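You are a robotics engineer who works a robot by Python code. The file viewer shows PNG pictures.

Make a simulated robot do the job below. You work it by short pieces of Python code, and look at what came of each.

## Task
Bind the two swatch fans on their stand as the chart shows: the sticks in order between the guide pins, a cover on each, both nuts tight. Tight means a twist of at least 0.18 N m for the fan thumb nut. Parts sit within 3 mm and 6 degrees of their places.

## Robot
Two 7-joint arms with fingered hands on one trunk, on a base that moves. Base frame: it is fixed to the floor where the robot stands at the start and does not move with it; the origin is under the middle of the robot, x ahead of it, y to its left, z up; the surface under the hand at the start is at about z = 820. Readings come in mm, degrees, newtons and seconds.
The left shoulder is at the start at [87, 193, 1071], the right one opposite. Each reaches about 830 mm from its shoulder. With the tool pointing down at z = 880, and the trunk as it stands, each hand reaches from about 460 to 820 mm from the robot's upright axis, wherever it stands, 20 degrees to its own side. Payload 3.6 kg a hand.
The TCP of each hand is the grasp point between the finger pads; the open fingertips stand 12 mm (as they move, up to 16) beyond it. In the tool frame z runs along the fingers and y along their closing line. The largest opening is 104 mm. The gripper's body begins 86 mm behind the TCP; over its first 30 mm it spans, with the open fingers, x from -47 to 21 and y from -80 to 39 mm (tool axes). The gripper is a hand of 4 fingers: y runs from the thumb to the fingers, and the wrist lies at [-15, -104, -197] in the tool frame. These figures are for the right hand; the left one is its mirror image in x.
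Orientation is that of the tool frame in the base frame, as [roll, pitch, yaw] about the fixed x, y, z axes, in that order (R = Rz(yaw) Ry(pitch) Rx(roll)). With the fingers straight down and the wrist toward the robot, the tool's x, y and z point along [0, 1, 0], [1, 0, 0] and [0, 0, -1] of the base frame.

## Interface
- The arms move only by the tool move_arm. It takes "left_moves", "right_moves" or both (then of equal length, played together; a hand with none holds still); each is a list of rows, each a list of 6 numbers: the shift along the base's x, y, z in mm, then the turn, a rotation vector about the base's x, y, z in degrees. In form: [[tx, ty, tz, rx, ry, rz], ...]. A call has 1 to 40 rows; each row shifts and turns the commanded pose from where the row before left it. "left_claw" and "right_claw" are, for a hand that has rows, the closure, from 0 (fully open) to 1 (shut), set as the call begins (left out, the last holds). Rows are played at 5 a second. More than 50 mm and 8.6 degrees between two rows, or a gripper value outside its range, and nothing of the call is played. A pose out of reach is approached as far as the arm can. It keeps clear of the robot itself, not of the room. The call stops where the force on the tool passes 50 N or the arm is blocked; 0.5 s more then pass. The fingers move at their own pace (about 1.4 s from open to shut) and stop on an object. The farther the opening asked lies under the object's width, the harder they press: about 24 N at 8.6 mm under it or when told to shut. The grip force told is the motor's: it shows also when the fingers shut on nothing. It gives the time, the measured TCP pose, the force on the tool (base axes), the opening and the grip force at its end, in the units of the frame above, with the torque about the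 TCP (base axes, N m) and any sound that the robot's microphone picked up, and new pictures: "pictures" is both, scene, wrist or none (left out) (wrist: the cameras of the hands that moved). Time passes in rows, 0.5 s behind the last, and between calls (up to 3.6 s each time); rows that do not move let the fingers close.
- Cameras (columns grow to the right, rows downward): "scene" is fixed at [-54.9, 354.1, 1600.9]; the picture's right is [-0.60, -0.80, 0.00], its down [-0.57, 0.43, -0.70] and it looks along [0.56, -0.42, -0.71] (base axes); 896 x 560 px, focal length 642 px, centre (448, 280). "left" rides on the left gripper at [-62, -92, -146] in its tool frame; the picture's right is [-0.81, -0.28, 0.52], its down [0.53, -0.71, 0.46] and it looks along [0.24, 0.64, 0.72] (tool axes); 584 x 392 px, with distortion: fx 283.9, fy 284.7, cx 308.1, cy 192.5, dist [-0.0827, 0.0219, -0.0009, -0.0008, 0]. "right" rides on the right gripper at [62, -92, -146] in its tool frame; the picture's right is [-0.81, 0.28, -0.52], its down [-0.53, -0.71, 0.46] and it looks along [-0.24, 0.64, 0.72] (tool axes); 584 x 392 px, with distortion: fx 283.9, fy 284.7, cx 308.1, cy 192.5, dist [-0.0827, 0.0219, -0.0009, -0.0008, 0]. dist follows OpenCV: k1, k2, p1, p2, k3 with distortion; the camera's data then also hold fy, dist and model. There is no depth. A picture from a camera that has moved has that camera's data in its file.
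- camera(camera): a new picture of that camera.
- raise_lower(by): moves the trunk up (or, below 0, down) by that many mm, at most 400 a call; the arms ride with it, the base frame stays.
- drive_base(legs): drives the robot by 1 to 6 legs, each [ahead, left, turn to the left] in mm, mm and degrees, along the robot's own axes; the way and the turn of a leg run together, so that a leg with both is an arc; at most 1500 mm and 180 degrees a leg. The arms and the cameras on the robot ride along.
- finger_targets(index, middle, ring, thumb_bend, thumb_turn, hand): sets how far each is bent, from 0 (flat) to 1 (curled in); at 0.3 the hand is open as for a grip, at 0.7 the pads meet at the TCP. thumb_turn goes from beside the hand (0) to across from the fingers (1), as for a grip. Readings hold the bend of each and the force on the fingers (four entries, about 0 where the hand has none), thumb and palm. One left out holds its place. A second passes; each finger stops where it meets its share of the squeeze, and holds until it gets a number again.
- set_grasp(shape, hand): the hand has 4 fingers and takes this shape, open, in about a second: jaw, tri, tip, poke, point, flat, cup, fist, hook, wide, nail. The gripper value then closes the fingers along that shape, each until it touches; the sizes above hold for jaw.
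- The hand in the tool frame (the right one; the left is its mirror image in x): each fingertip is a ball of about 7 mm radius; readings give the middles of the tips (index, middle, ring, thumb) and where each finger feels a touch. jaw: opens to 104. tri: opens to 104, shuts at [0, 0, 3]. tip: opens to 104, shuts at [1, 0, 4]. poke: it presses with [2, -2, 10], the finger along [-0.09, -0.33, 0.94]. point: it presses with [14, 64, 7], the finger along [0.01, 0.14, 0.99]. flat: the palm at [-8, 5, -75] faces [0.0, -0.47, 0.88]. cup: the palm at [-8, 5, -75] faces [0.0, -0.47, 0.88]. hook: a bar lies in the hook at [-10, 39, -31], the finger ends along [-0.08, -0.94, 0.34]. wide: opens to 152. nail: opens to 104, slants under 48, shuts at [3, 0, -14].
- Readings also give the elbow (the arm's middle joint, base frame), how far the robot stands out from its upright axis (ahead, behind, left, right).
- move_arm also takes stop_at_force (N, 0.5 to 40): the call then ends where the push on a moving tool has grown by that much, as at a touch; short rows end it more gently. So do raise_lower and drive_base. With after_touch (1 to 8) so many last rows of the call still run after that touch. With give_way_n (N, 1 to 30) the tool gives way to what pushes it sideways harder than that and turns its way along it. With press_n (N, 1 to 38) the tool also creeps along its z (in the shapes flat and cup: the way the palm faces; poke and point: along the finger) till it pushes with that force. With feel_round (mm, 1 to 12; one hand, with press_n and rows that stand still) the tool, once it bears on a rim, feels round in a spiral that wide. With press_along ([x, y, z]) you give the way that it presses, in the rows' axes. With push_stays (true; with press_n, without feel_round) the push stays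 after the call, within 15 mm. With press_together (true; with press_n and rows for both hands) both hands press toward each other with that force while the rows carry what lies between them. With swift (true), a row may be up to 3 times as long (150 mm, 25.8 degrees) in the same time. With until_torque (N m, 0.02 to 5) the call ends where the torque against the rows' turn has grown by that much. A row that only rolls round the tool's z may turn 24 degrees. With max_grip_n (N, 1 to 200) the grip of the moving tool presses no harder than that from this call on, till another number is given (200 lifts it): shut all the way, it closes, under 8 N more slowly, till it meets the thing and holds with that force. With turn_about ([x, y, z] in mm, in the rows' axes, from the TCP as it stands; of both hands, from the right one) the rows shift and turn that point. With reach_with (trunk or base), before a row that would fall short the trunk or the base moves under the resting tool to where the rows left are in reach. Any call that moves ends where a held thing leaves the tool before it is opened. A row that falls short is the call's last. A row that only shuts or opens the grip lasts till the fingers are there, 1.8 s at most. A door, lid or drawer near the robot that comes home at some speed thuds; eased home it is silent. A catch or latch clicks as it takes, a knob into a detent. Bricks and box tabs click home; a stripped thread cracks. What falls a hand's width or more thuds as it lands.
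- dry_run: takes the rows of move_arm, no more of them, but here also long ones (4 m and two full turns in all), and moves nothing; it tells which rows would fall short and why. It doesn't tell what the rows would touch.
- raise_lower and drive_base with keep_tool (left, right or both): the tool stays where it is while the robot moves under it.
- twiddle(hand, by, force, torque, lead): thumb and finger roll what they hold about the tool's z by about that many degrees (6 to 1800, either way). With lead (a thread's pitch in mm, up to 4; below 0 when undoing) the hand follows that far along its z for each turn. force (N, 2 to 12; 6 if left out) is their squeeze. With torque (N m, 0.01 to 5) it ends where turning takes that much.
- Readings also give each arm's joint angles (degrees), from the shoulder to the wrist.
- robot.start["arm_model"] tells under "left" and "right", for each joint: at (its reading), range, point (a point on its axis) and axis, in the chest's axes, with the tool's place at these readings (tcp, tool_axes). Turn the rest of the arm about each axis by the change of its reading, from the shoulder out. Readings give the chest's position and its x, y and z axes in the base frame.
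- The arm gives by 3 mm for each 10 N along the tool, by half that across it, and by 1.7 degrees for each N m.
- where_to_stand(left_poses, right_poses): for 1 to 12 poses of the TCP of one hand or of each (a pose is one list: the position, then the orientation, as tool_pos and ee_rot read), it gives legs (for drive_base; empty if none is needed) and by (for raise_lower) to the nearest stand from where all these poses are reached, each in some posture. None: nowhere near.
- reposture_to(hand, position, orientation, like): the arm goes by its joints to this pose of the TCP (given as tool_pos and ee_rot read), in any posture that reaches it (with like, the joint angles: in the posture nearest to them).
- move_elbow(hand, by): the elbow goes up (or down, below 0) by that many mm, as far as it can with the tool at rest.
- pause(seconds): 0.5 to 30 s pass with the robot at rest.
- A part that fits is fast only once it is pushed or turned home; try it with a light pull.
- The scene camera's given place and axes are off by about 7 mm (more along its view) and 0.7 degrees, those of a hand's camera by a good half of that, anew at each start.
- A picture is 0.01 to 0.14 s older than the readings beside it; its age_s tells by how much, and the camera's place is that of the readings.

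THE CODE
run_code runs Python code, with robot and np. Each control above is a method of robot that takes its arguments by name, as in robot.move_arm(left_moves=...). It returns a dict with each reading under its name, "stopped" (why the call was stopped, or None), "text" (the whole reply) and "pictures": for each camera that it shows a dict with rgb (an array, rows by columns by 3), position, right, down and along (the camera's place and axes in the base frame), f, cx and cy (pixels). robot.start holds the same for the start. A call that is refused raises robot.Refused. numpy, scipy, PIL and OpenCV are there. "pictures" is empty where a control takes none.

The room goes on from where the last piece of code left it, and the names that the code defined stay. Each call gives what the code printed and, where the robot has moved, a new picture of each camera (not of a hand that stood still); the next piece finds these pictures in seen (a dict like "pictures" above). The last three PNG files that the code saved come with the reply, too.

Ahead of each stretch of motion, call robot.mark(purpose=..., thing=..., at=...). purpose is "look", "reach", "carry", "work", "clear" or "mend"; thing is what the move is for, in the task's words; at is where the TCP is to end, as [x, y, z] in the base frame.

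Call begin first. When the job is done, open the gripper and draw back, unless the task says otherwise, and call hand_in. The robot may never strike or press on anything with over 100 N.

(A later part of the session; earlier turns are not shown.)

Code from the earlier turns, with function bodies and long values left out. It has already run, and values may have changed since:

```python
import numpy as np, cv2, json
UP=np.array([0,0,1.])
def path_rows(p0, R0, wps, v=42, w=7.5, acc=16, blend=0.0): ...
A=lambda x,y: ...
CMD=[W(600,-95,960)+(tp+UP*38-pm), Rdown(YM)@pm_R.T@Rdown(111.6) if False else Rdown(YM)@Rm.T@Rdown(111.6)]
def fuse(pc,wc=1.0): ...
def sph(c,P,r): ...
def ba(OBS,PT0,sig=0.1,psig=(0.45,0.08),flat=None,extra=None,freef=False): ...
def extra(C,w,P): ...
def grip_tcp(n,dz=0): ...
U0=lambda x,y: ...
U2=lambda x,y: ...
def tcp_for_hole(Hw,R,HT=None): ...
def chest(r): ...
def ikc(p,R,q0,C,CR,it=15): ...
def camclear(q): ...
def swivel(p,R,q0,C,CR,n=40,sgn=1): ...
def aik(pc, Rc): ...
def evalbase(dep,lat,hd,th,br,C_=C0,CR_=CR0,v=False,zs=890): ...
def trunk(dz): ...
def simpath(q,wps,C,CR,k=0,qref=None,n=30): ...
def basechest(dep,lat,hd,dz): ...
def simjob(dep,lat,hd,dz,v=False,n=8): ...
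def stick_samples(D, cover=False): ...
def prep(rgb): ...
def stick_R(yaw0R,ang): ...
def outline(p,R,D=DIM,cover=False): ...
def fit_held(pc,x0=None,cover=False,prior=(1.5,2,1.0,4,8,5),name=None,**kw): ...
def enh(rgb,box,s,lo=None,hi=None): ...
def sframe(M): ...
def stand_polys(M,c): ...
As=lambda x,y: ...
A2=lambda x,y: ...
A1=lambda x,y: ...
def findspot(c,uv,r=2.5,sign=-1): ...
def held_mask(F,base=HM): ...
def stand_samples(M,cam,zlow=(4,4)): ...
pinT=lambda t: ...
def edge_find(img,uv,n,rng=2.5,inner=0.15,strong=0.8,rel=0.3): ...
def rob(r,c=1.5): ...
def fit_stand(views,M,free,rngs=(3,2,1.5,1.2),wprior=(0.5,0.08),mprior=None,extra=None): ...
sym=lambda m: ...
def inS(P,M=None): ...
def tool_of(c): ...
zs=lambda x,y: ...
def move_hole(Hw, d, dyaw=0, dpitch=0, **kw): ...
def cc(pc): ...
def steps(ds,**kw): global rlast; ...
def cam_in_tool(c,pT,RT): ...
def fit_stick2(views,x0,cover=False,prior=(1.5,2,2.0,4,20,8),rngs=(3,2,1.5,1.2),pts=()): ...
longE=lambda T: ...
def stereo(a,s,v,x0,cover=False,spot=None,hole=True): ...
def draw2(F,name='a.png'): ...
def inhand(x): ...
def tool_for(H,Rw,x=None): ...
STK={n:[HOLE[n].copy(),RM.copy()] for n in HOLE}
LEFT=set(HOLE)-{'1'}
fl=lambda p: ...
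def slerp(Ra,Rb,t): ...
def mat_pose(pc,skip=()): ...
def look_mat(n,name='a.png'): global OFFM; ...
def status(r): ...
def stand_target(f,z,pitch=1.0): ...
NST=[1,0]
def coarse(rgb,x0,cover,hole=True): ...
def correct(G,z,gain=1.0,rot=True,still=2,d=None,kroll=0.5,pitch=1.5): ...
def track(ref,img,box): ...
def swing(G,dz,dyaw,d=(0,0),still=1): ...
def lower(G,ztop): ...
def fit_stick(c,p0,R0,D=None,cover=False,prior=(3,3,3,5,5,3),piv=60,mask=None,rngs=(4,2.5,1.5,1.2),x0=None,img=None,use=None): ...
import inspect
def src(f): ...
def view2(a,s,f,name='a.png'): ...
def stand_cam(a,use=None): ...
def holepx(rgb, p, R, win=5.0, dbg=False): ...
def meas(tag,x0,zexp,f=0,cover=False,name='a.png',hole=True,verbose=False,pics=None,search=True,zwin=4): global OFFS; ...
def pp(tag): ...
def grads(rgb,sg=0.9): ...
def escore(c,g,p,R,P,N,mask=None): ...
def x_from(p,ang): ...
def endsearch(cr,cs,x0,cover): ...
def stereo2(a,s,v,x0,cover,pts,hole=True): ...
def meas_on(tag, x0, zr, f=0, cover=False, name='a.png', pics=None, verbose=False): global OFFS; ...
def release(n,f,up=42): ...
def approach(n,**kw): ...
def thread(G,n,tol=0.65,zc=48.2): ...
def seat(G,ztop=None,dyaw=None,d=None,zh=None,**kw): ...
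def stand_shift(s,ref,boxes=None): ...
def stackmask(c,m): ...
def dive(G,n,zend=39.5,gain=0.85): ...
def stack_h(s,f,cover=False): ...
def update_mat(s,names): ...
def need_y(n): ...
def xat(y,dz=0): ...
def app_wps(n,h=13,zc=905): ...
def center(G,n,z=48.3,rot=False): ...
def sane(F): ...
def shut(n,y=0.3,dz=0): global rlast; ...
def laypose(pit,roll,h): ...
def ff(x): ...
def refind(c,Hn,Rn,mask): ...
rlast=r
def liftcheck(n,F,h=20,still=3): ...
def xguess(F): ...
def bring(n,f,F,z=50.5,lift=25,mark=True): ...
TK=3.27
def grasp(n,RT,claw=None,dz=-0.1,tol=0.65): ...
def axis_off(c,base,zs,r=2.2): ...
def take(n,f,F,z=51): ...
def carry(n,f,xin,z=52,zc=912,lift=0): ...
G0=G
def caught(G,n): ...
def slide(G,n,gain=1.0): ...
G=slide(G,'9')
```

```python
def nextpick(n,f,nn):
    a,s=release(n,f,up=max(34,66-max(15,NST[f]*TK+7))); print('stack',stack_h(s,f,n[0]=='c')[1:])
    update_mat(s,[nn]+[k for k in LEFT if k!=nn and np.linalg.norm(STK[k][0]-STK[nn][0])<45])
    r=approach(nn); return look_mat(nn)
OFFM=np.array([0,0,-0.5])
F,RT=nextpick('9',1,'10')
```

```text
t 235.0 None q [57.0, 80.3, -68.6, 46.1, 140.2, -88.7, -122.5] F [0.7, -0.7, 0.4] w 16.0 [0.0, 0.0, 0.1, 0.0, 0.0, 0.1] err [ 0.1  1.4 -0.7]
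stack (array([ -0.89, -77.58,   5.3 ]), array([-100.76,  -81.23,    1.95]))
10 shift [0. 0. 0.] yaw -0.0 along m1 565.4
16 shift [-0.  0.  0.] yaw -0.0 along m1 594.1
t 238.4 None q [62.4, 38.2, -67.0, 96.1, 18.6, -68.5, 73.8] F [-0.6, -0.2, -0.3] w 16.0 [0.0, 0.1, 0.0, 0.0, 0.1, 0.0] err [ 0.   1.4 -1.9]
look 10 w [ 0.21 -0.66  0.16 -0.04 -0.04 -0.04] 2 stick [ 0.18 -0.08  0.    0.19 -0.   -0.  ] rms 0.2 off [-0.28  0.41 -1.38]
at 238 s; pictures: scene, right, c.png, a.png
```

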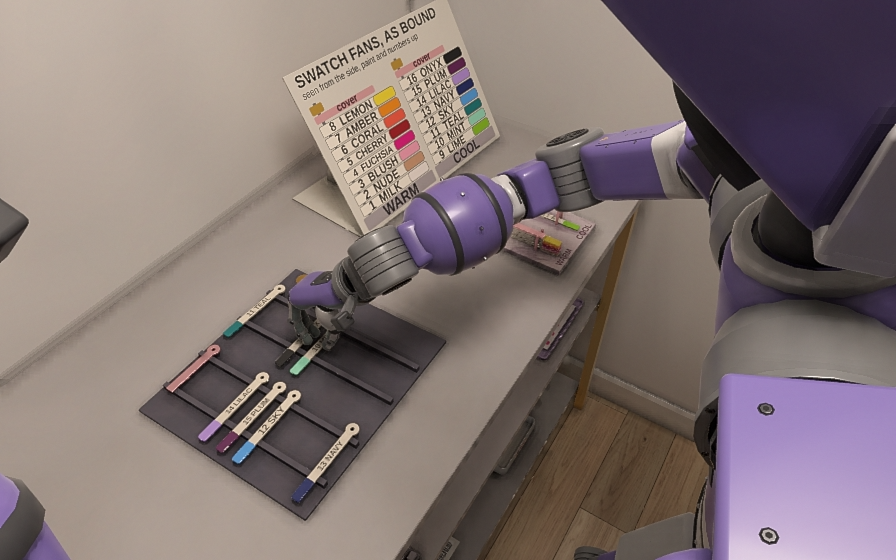

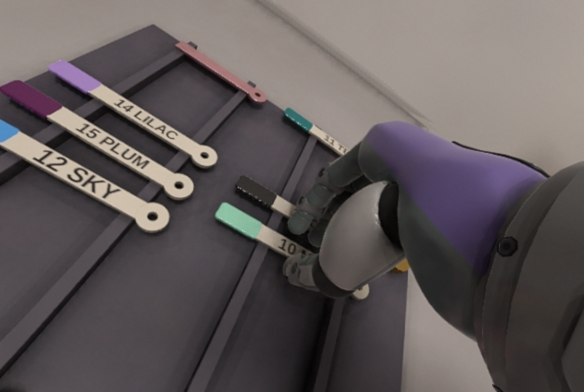

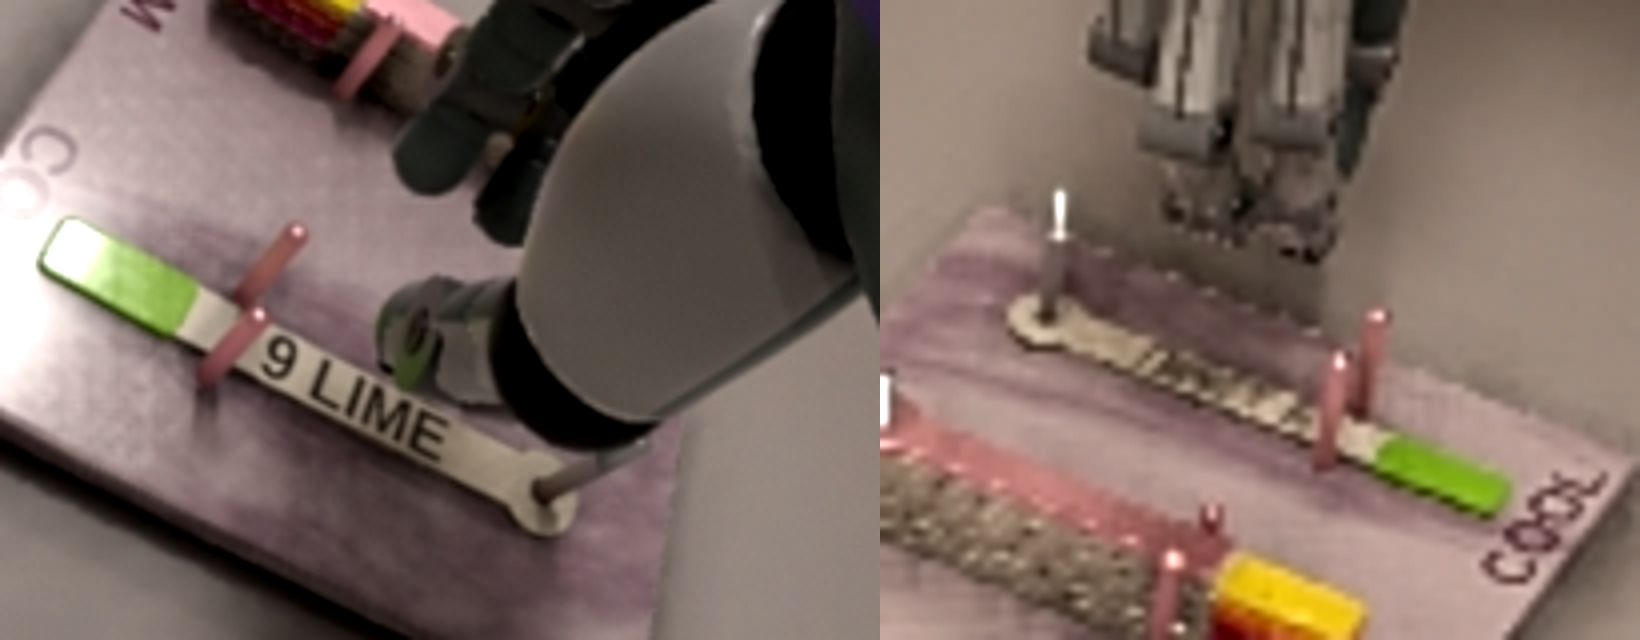

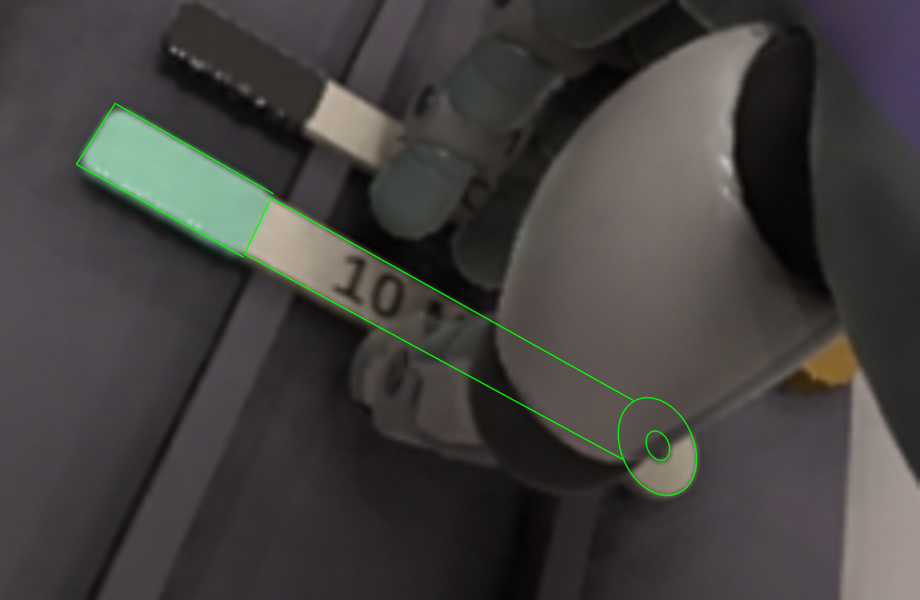

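```python
ZT=-0.65
exec(inspect.getsource(grasp).replace("0.7*Fa['x'][2]+0.3*zp if n[0]!='c' else 0.4*Fa['x'][2]+0.6*zp","0.75*Fa['x'][2]+0.25*(zp+0.8) if n[0]!='c' else 0.6*Fa['x'][2]+0.4*(zp+0.8)"))
OFFS=np.array([-1.3,-0.2,-0.5])
a,b,F=grasp('10',RT,dz=-0.2)
if sane(F): G=take('10',1,F,z=50.5)
```

```text
t 239.8 None q [60.9, 38.0, -67.3, 95.6, 17.0, -67.4, 74.6] F [-0.5, -0.1, 0.0] w 16.0 [0.1, 0.0, 0.0, 0.1, 0.0, 0.1] err [-1.1  0.7 -0.8]
need 7.7 None
  depth [-0.2 -2.2 -0.3  0.2 -0.   2.9] 0.18 by pose -1.4 2
t 241.0 None q [60.9, 38.0, -67.3, 95.6, 17.0, -67.4, 74.6] F [-0.6, 0.1, 1.3] w 11.6 [6.8, 5.5, 0.0, 0.1, 12.3, 0.1] err [-1.1  0.6 -0.8]
[[8.8, 10.8, 2.5], [-8.7, 13.0, 2.5], [-25.2, -7.3, -61.3], [-0.5, -10.0, 2.1]] [[8.2, 6.5, 3.3], [-8.4, 7.1, 3.2], None, [0.3, -4.8, 1.8]] 15.8
at [-0.2 -2.2 -0.3  0.2 -0.   2.8] grip [ 0.1 -1.6  0.6  0.1 -0.   4. ] [369.5 281.8]
t 242.2 None q [62.0, 39.0, -66.2, 98.7, 18.7, -70.3, 73.7] F [-0.3, -0.1, 0.5] w 10.2 [5.2, 5.4, 0.0, 0.1, 10.7, 0.0] err [-0.6  1.  -1.1]
[[8.4, 11.0, 2.6], [-8.9, 10.4, 3.6], [-25.5, -3.7, -66.3], [-0.4, -10.7, 1.8]] [[7.4, 6.2, 3.0], [-9.1, 6.2, 2.7], None, [0.2, -6.1, 3.4]]
lift [-0.2 -1.   0.5 -0.4  0.1  2.4] [369.6 283.5] 0.2
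t 246.1 None q [56.1, 77.0, -68.6, 41.7, 139.9, -88.7, -124.4] F [-0.9, -0.1, -0.1] w 10.3 [5.2, 5.4, 0.0, 0.0, 10.8, 0.1] err [-1.4  1.2 -2.2]
[[8.4, 11.0, 2.6], [-8.9, 10.4, 3.6], [-25.5, -3.7, -66.3], [-1.4, -11.4, 1.8]] [[8.0, 6.4, 3.1], [-8.6, 5.9, 3.5], None, [-0.9, -5.5, 1.6]]
hov10 hole [ 0.4  0.9 48.3] ('tri', [0.7, 0.86, 48.14], [0.04, 0.04], 0.71) pins [ 0.6 49.5] ypr [0.2 0.9 0.4] x [-1.  -2.1 -1.6 -0.4  0.7  4.7] uh [369.3 283. ] w [-0.8   0.54 -0.28  0.02 -0.13  0.12]
at 246 s; pictures: scene, right, b.png, c.png, a.png
```

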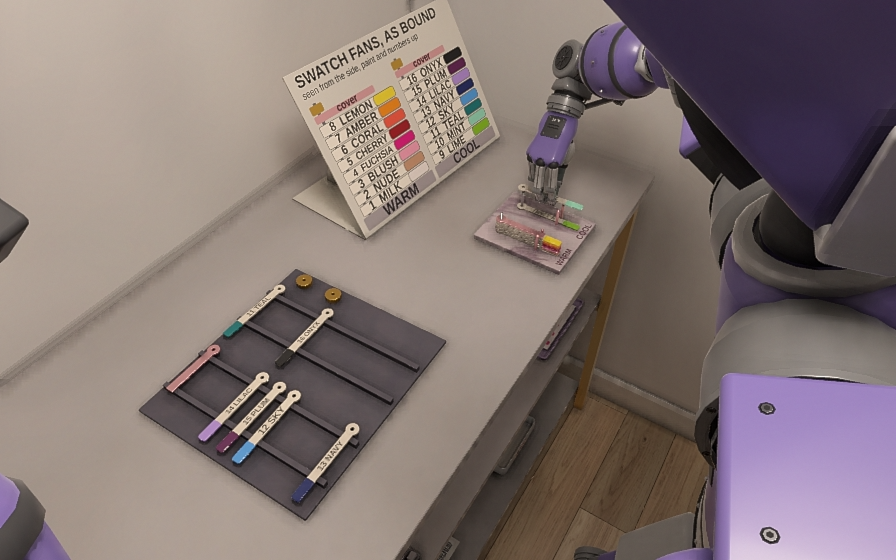

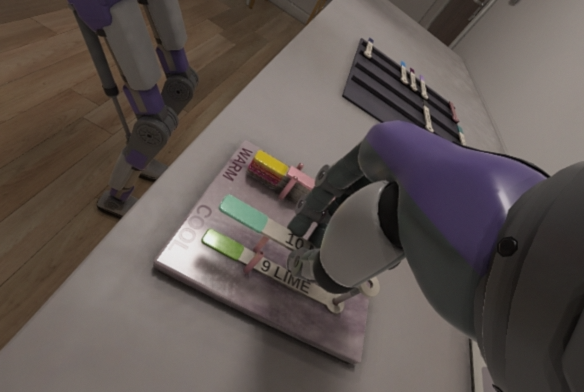

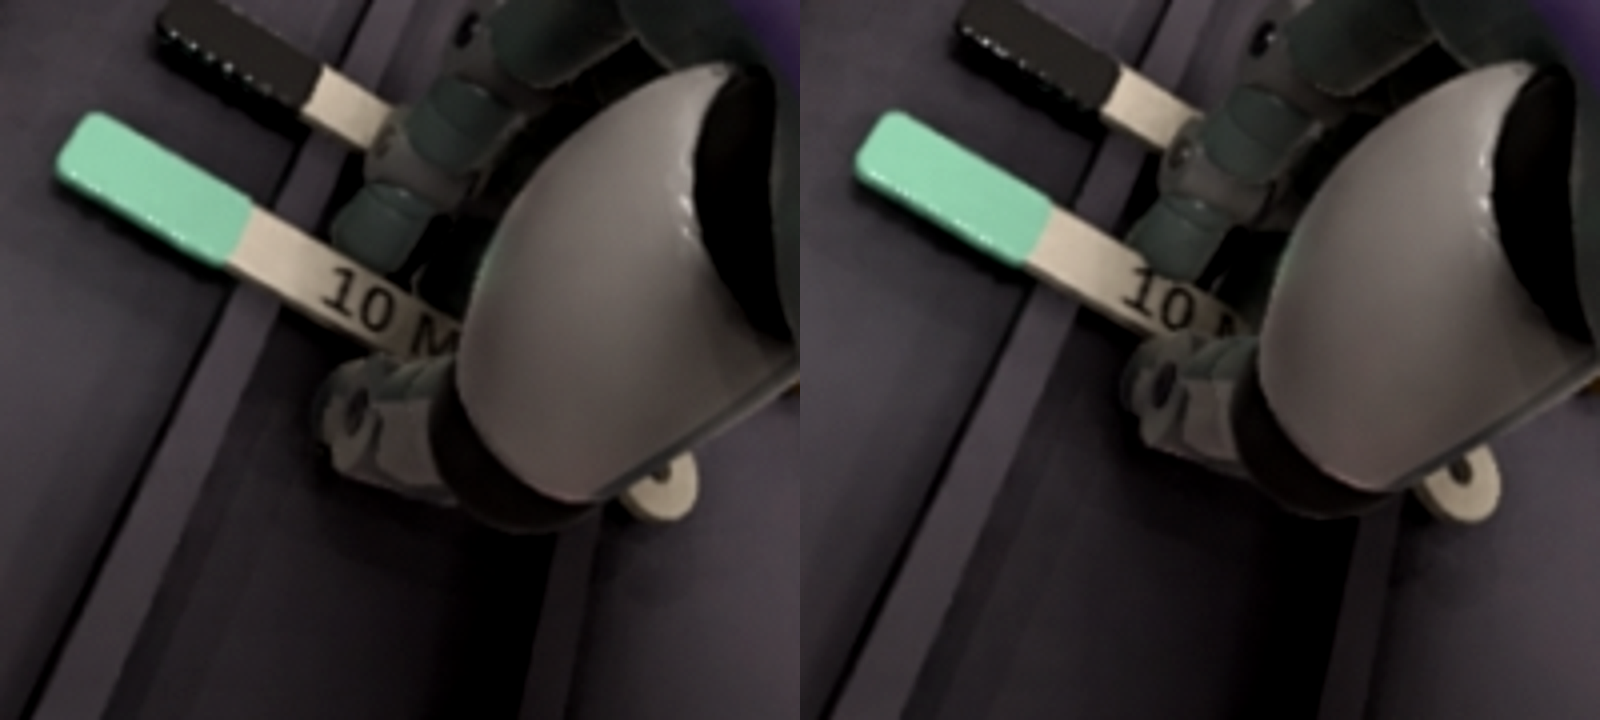

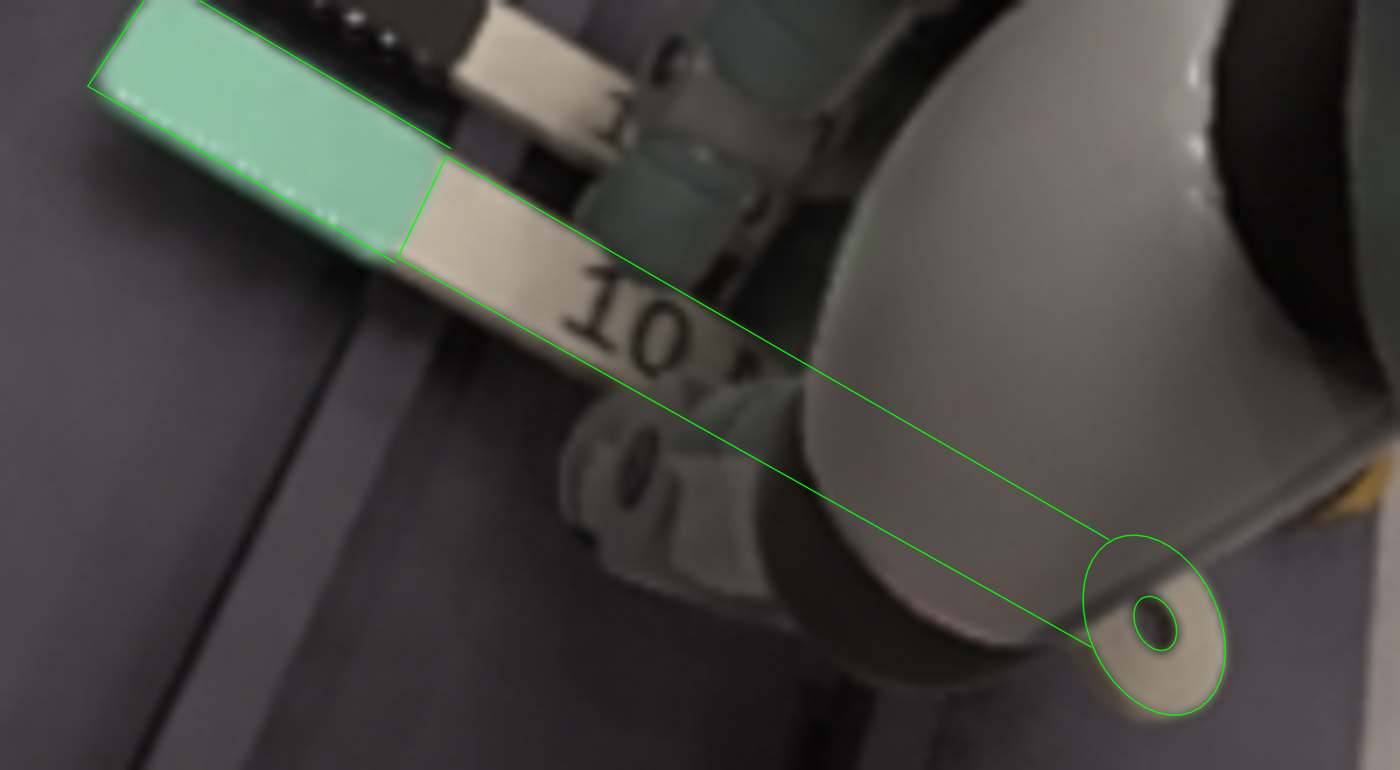

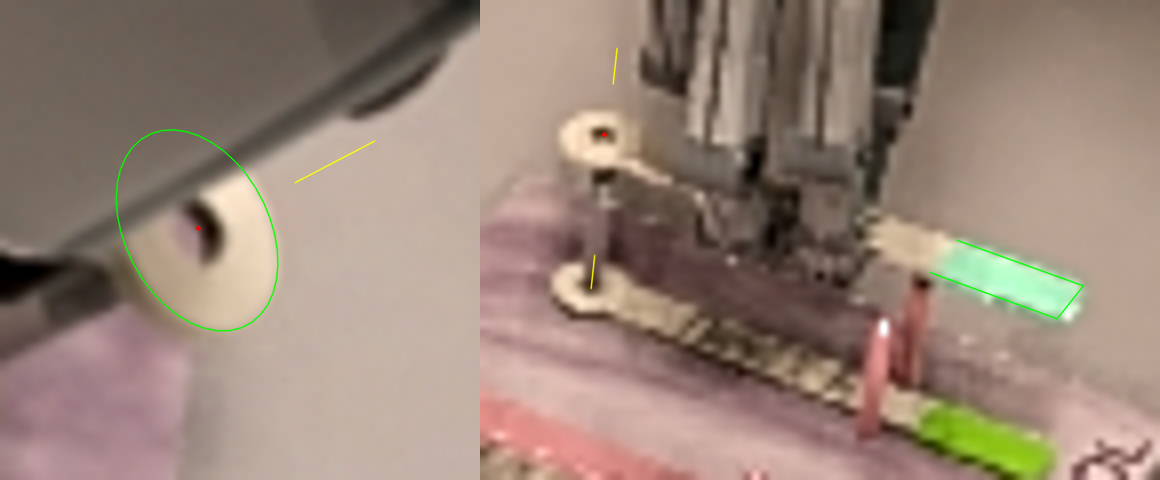

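```python
def dive(G,n,zend=39.5,gain=0.9,ff=(-0.65,-0.2)):
    f=G['f']; D=G['tri0']*0.7+G['d']*0.3; d=-gain*D[:2]+np.array(ff); dz=D[2]-zend; h=max(D[2]-47.4,0.4); rest=dz-h
    rows=[[d[0],d[1],-h]] if h<2 else [[d[0]*.6,d[1]*.6,-h*.4],[d[0]*.4,d[1]*.4,-h*.6]]
    steps(rows+[[0,0,-rest*w_] for w_ in (.14,.26,.34,.26)])
    G2=meas_on('thr'+n,G['x'],(36,48),f,cover=n[0]=='c'); G2['dp']=G2['x'][4]-G['x'][4]; print('  pitch change',np.round(G2['dp'],1)); return G2
G0=G; G=dive(G,'10')
```

```text
t 247.5 None F [-0.2, -0.3, -0.1] err [-0.3  0.9 -1.7] w 10.3 [5.2, 5.7, 0.0, 0.0, 10.7, 0.1]
thr10 z 39.25 hole [-0.35 -0.91 40.21] pins [-1.3 41.4] ypr [0.3 0.9 0.1] x [-1.  -2.1 -1.6 -0.3  0.7  4.3] uh [369.3 282.9] w [-0.33 -0.29 -0.21 -0.01 -0.16  0.09]
  pitch change 0.0
at 248 s; pictures: scene, right, a.png
```

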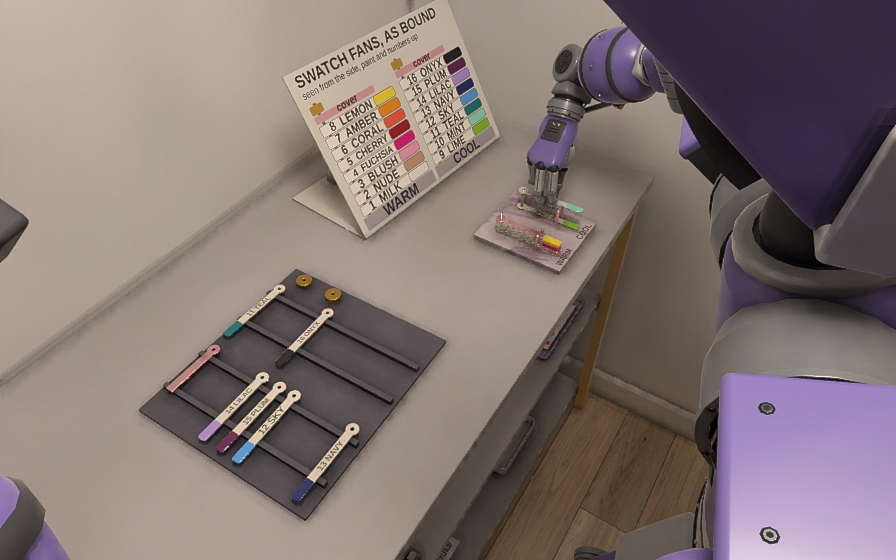

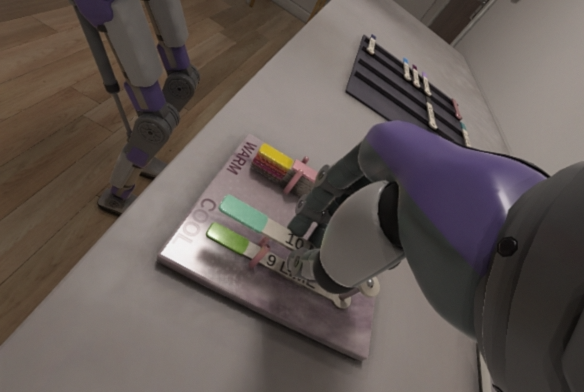

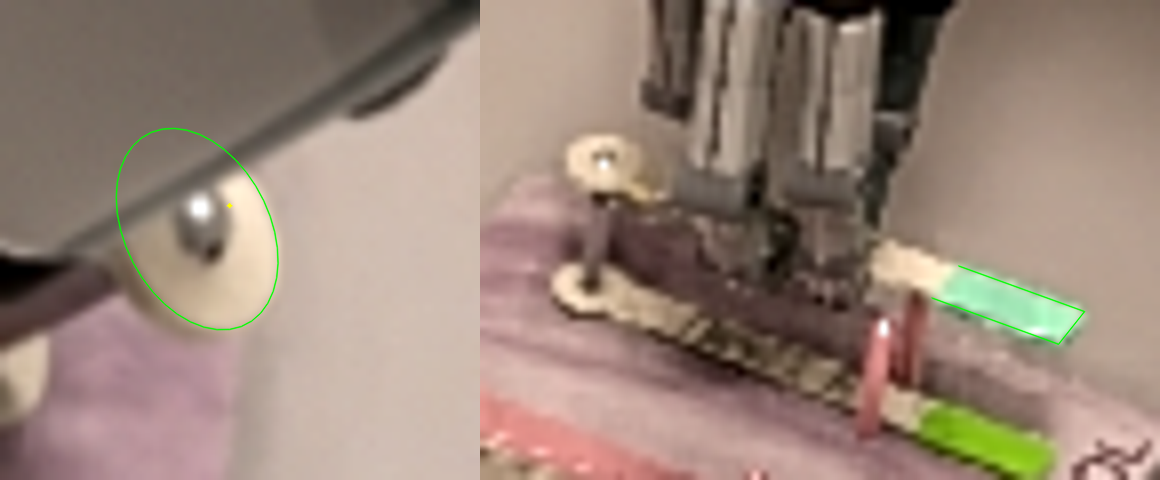

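```python
a,s=seat(G,ztop=15.5)
```

```text
t 249.4 None q [54.6, 70.8, -68.1, 32.3, 139.4, -89.5, -128.5] F [-1.0, 0.0, 0.2] w 10.3 [5.2, 5.5, 0.0, 0.0, 10.7, 0.1] err [ 0.4 -0.1 -1.7]
  dyaw -0.71 dz 25.6 [[8.4, 11.0, 2.6], [-8.9, 10.4, 3.6], [-25.5, -3.7, -66.3], [-1.4, -11.4, 1.8]] [[8.3, 5.7, 2.6], [-8.7, 6.2, 2.8], None, [-0.7, -6.8, 2.3]]
at 249 s; pictures: scene, right, a.png
```

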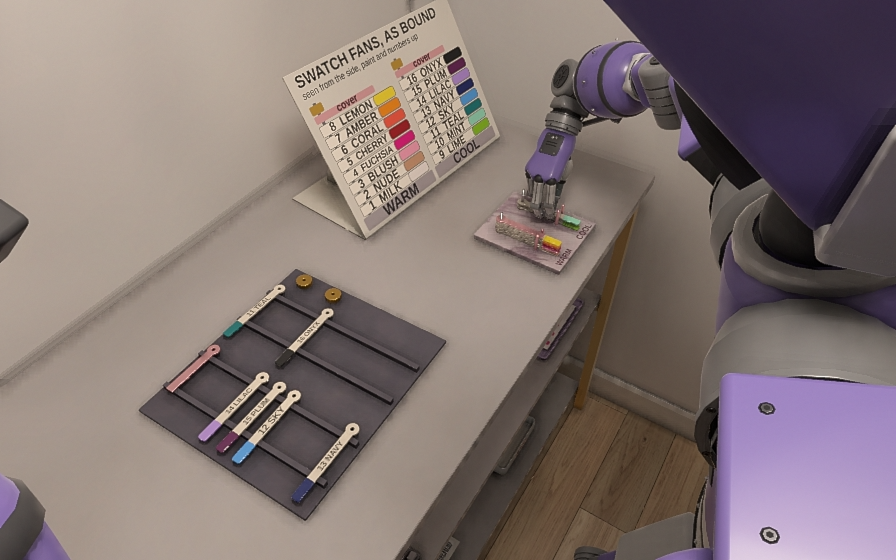

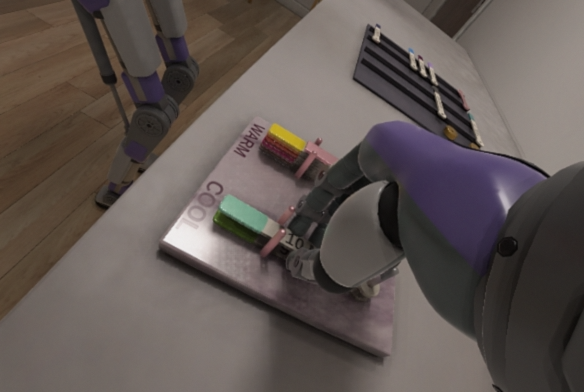

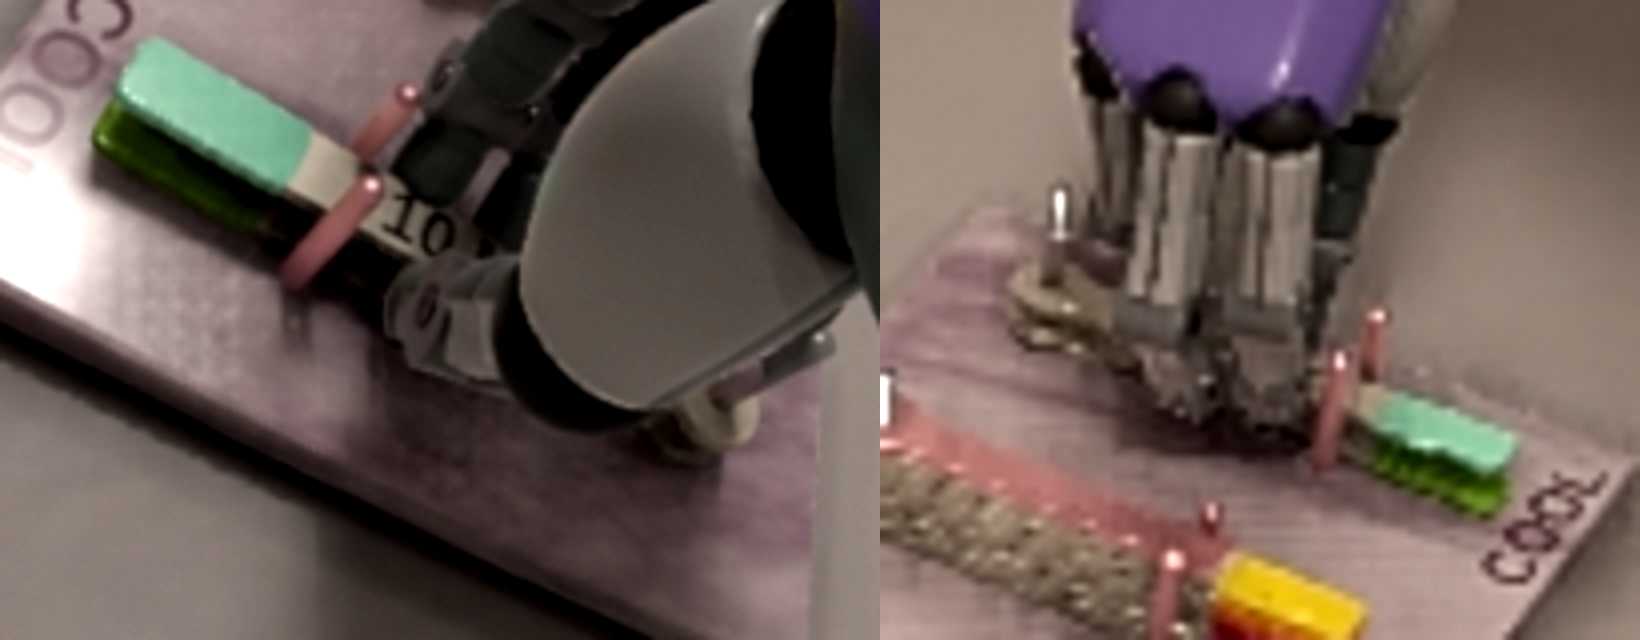

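```python
import inspect
p,wps=app_wps('11')
print(np.round(p,1)); 
w0=[(CMD[0]+UP*50,CMD[1])]
try:
    d=robot.dry_run(right_moves=path_rows(CMD[0],CMD[1],w0+wps[-2:])); print(d['text'])
except Exception as e: print('ERR',e)
```

```text
[670.9 196.4 842.1]
every row is in reach
right fingertips at the last pose, as now bent (base frame): [[677.0, 209.0, 851.0], [684.0, 193.0, 851.0], [674.0, 167.0, 918.0], [660.0, 193.0, 851.0]]
at 249 s; pictures: scene
```

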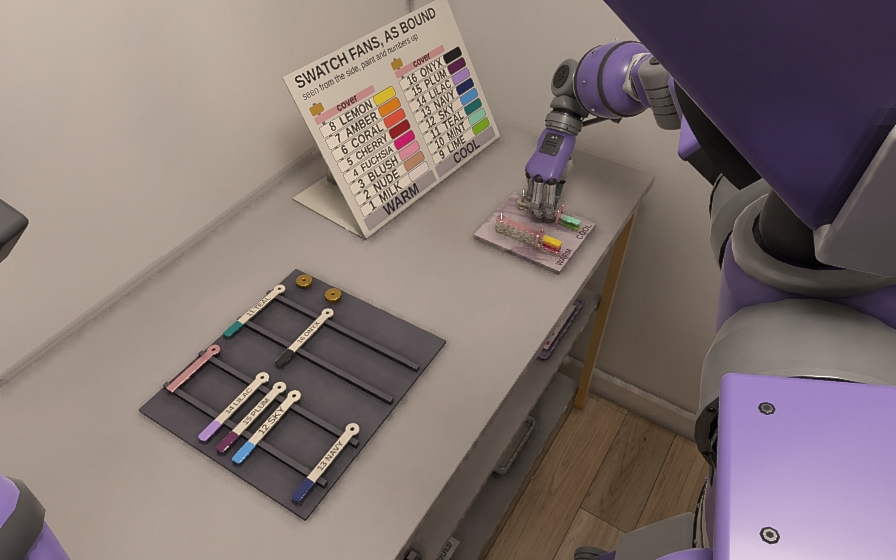

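```python
F,RT=nextpick('10',1,'11')
```

```text
t 251.1 None q [59.4, 80.5, -72.3, 46.2, 141.7, -87.7, -122.4] F [-0.2, -0.5, 0.3] w 16.2 [0.0, 0.1, 0.2, 0.0, 0.1, 0.0] err [-1.   1.  -1.6]
stack (array([ -0.91, -78.7 ,   7.45]), array([-100.86,  -80.96,    4.97]))
11 shift [-0.  0.  0.] yaw 0.0 along m1 695.3
t 255.0 None q [79.3, 24.5, -77.0, 55.1, 34.5, -49.4, 62.4] F [-0.3, 0.2, 0.6] w 13.2 [0.0, 0.0, 0.1, 0.0, 0.0, 0.0] err [ 0.5  0.9 -1.9]
look 11 w [-0.48 -0.18  0.01 -0.01  0.02  0.08] 2 stick [-0.15 -0.57  0.01 -0.16  0.01  0.  ] rms 0.24 off [-0.32 -0.05 -2.47]
at 255 s; pictures: scene, right, c.png, a.png
```

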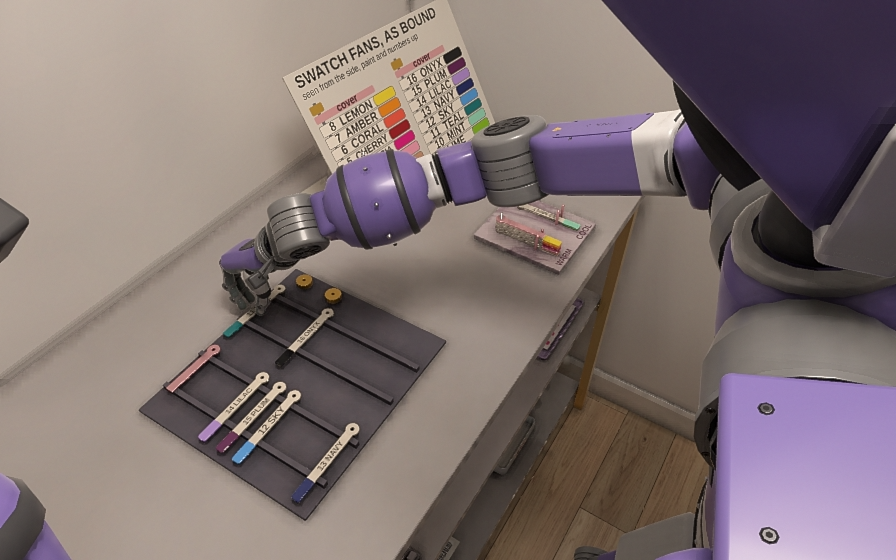

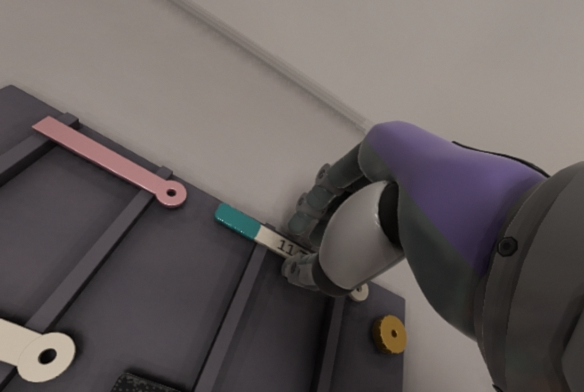

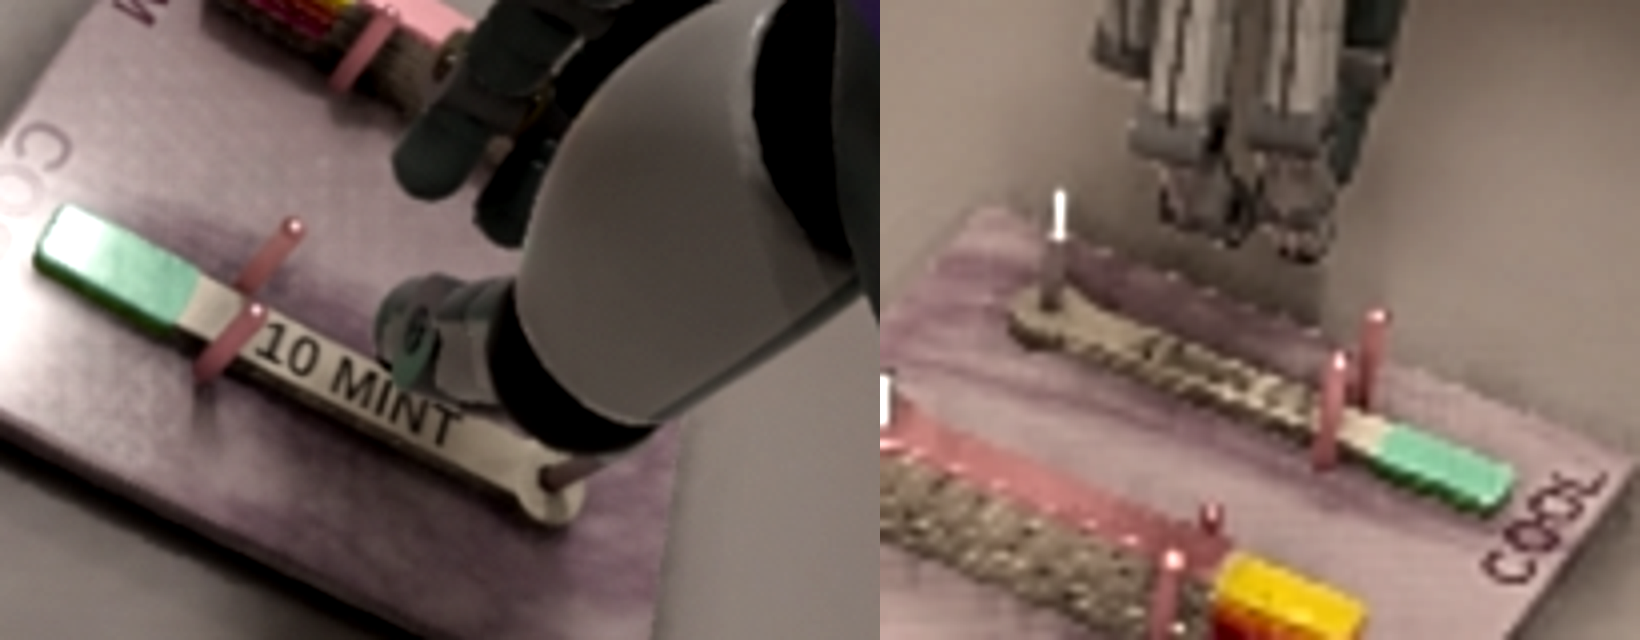

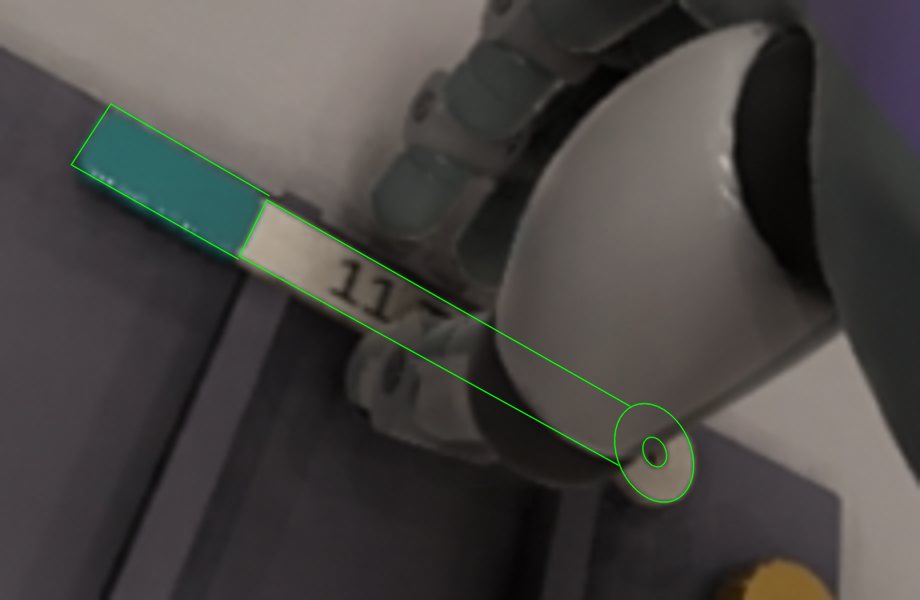

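```python
print(rlast['right_fingertips'])
a,b,F=grasp('11',RT,dz=-0.2)
if sane(F): G=take('11',1,F,z=50.5)
```

```text
[[9.3, 14.4, 3.4], [-8.6, 13.6, 3.5], [-24.6, -6.9, -54.7], [0.4, -14.9, 2.9]]
t 255.8 None q [78.6, 23.2, -76.9, 52.3, 34.0, -47.9, 62.5] F [-0.5, 0.2, -0.6] w 13.2 [0.0, 0.0, 0.0, 0.0, 0.0, 0.0] err [ 1.1 -0.6 -1.1]
need 0.3 None
  depth [ 0.8  0.1 -1.1  0.5 -0.2  3.5] 0.28 by pose -1.9 2
t 256.7 None q [78.6, 23.2, -76.9, 52.3, 34.0, -48.0, 62.5] F [-0.3, 0.5, 0.5] w 8.4 [1.5, 1.3, 0.0, 0.0, 2.7, 0.1] err [ 1.1 -0.5 -0.8]
[[9.4, 11.4, 3.4], [-8.2, 11.9, 4.3], [-25.3, -7.3, -55.4], [-0.2, -13.0, 2.8]] [[9.2, 5.4, 3.7], [-9.3, 5.7, 3.0], None, [0.1, -6.4, 2.3]] 8.4
at [ 0.8  0.2 -0.9  0.6 -0.3  3.4] grip [ 0.6 -0.3 -0.5  2.2 -0.4 -0.5] [367.6 281. ]
grip not as expected
at 257 s; pictures: scene, right, b.png
```

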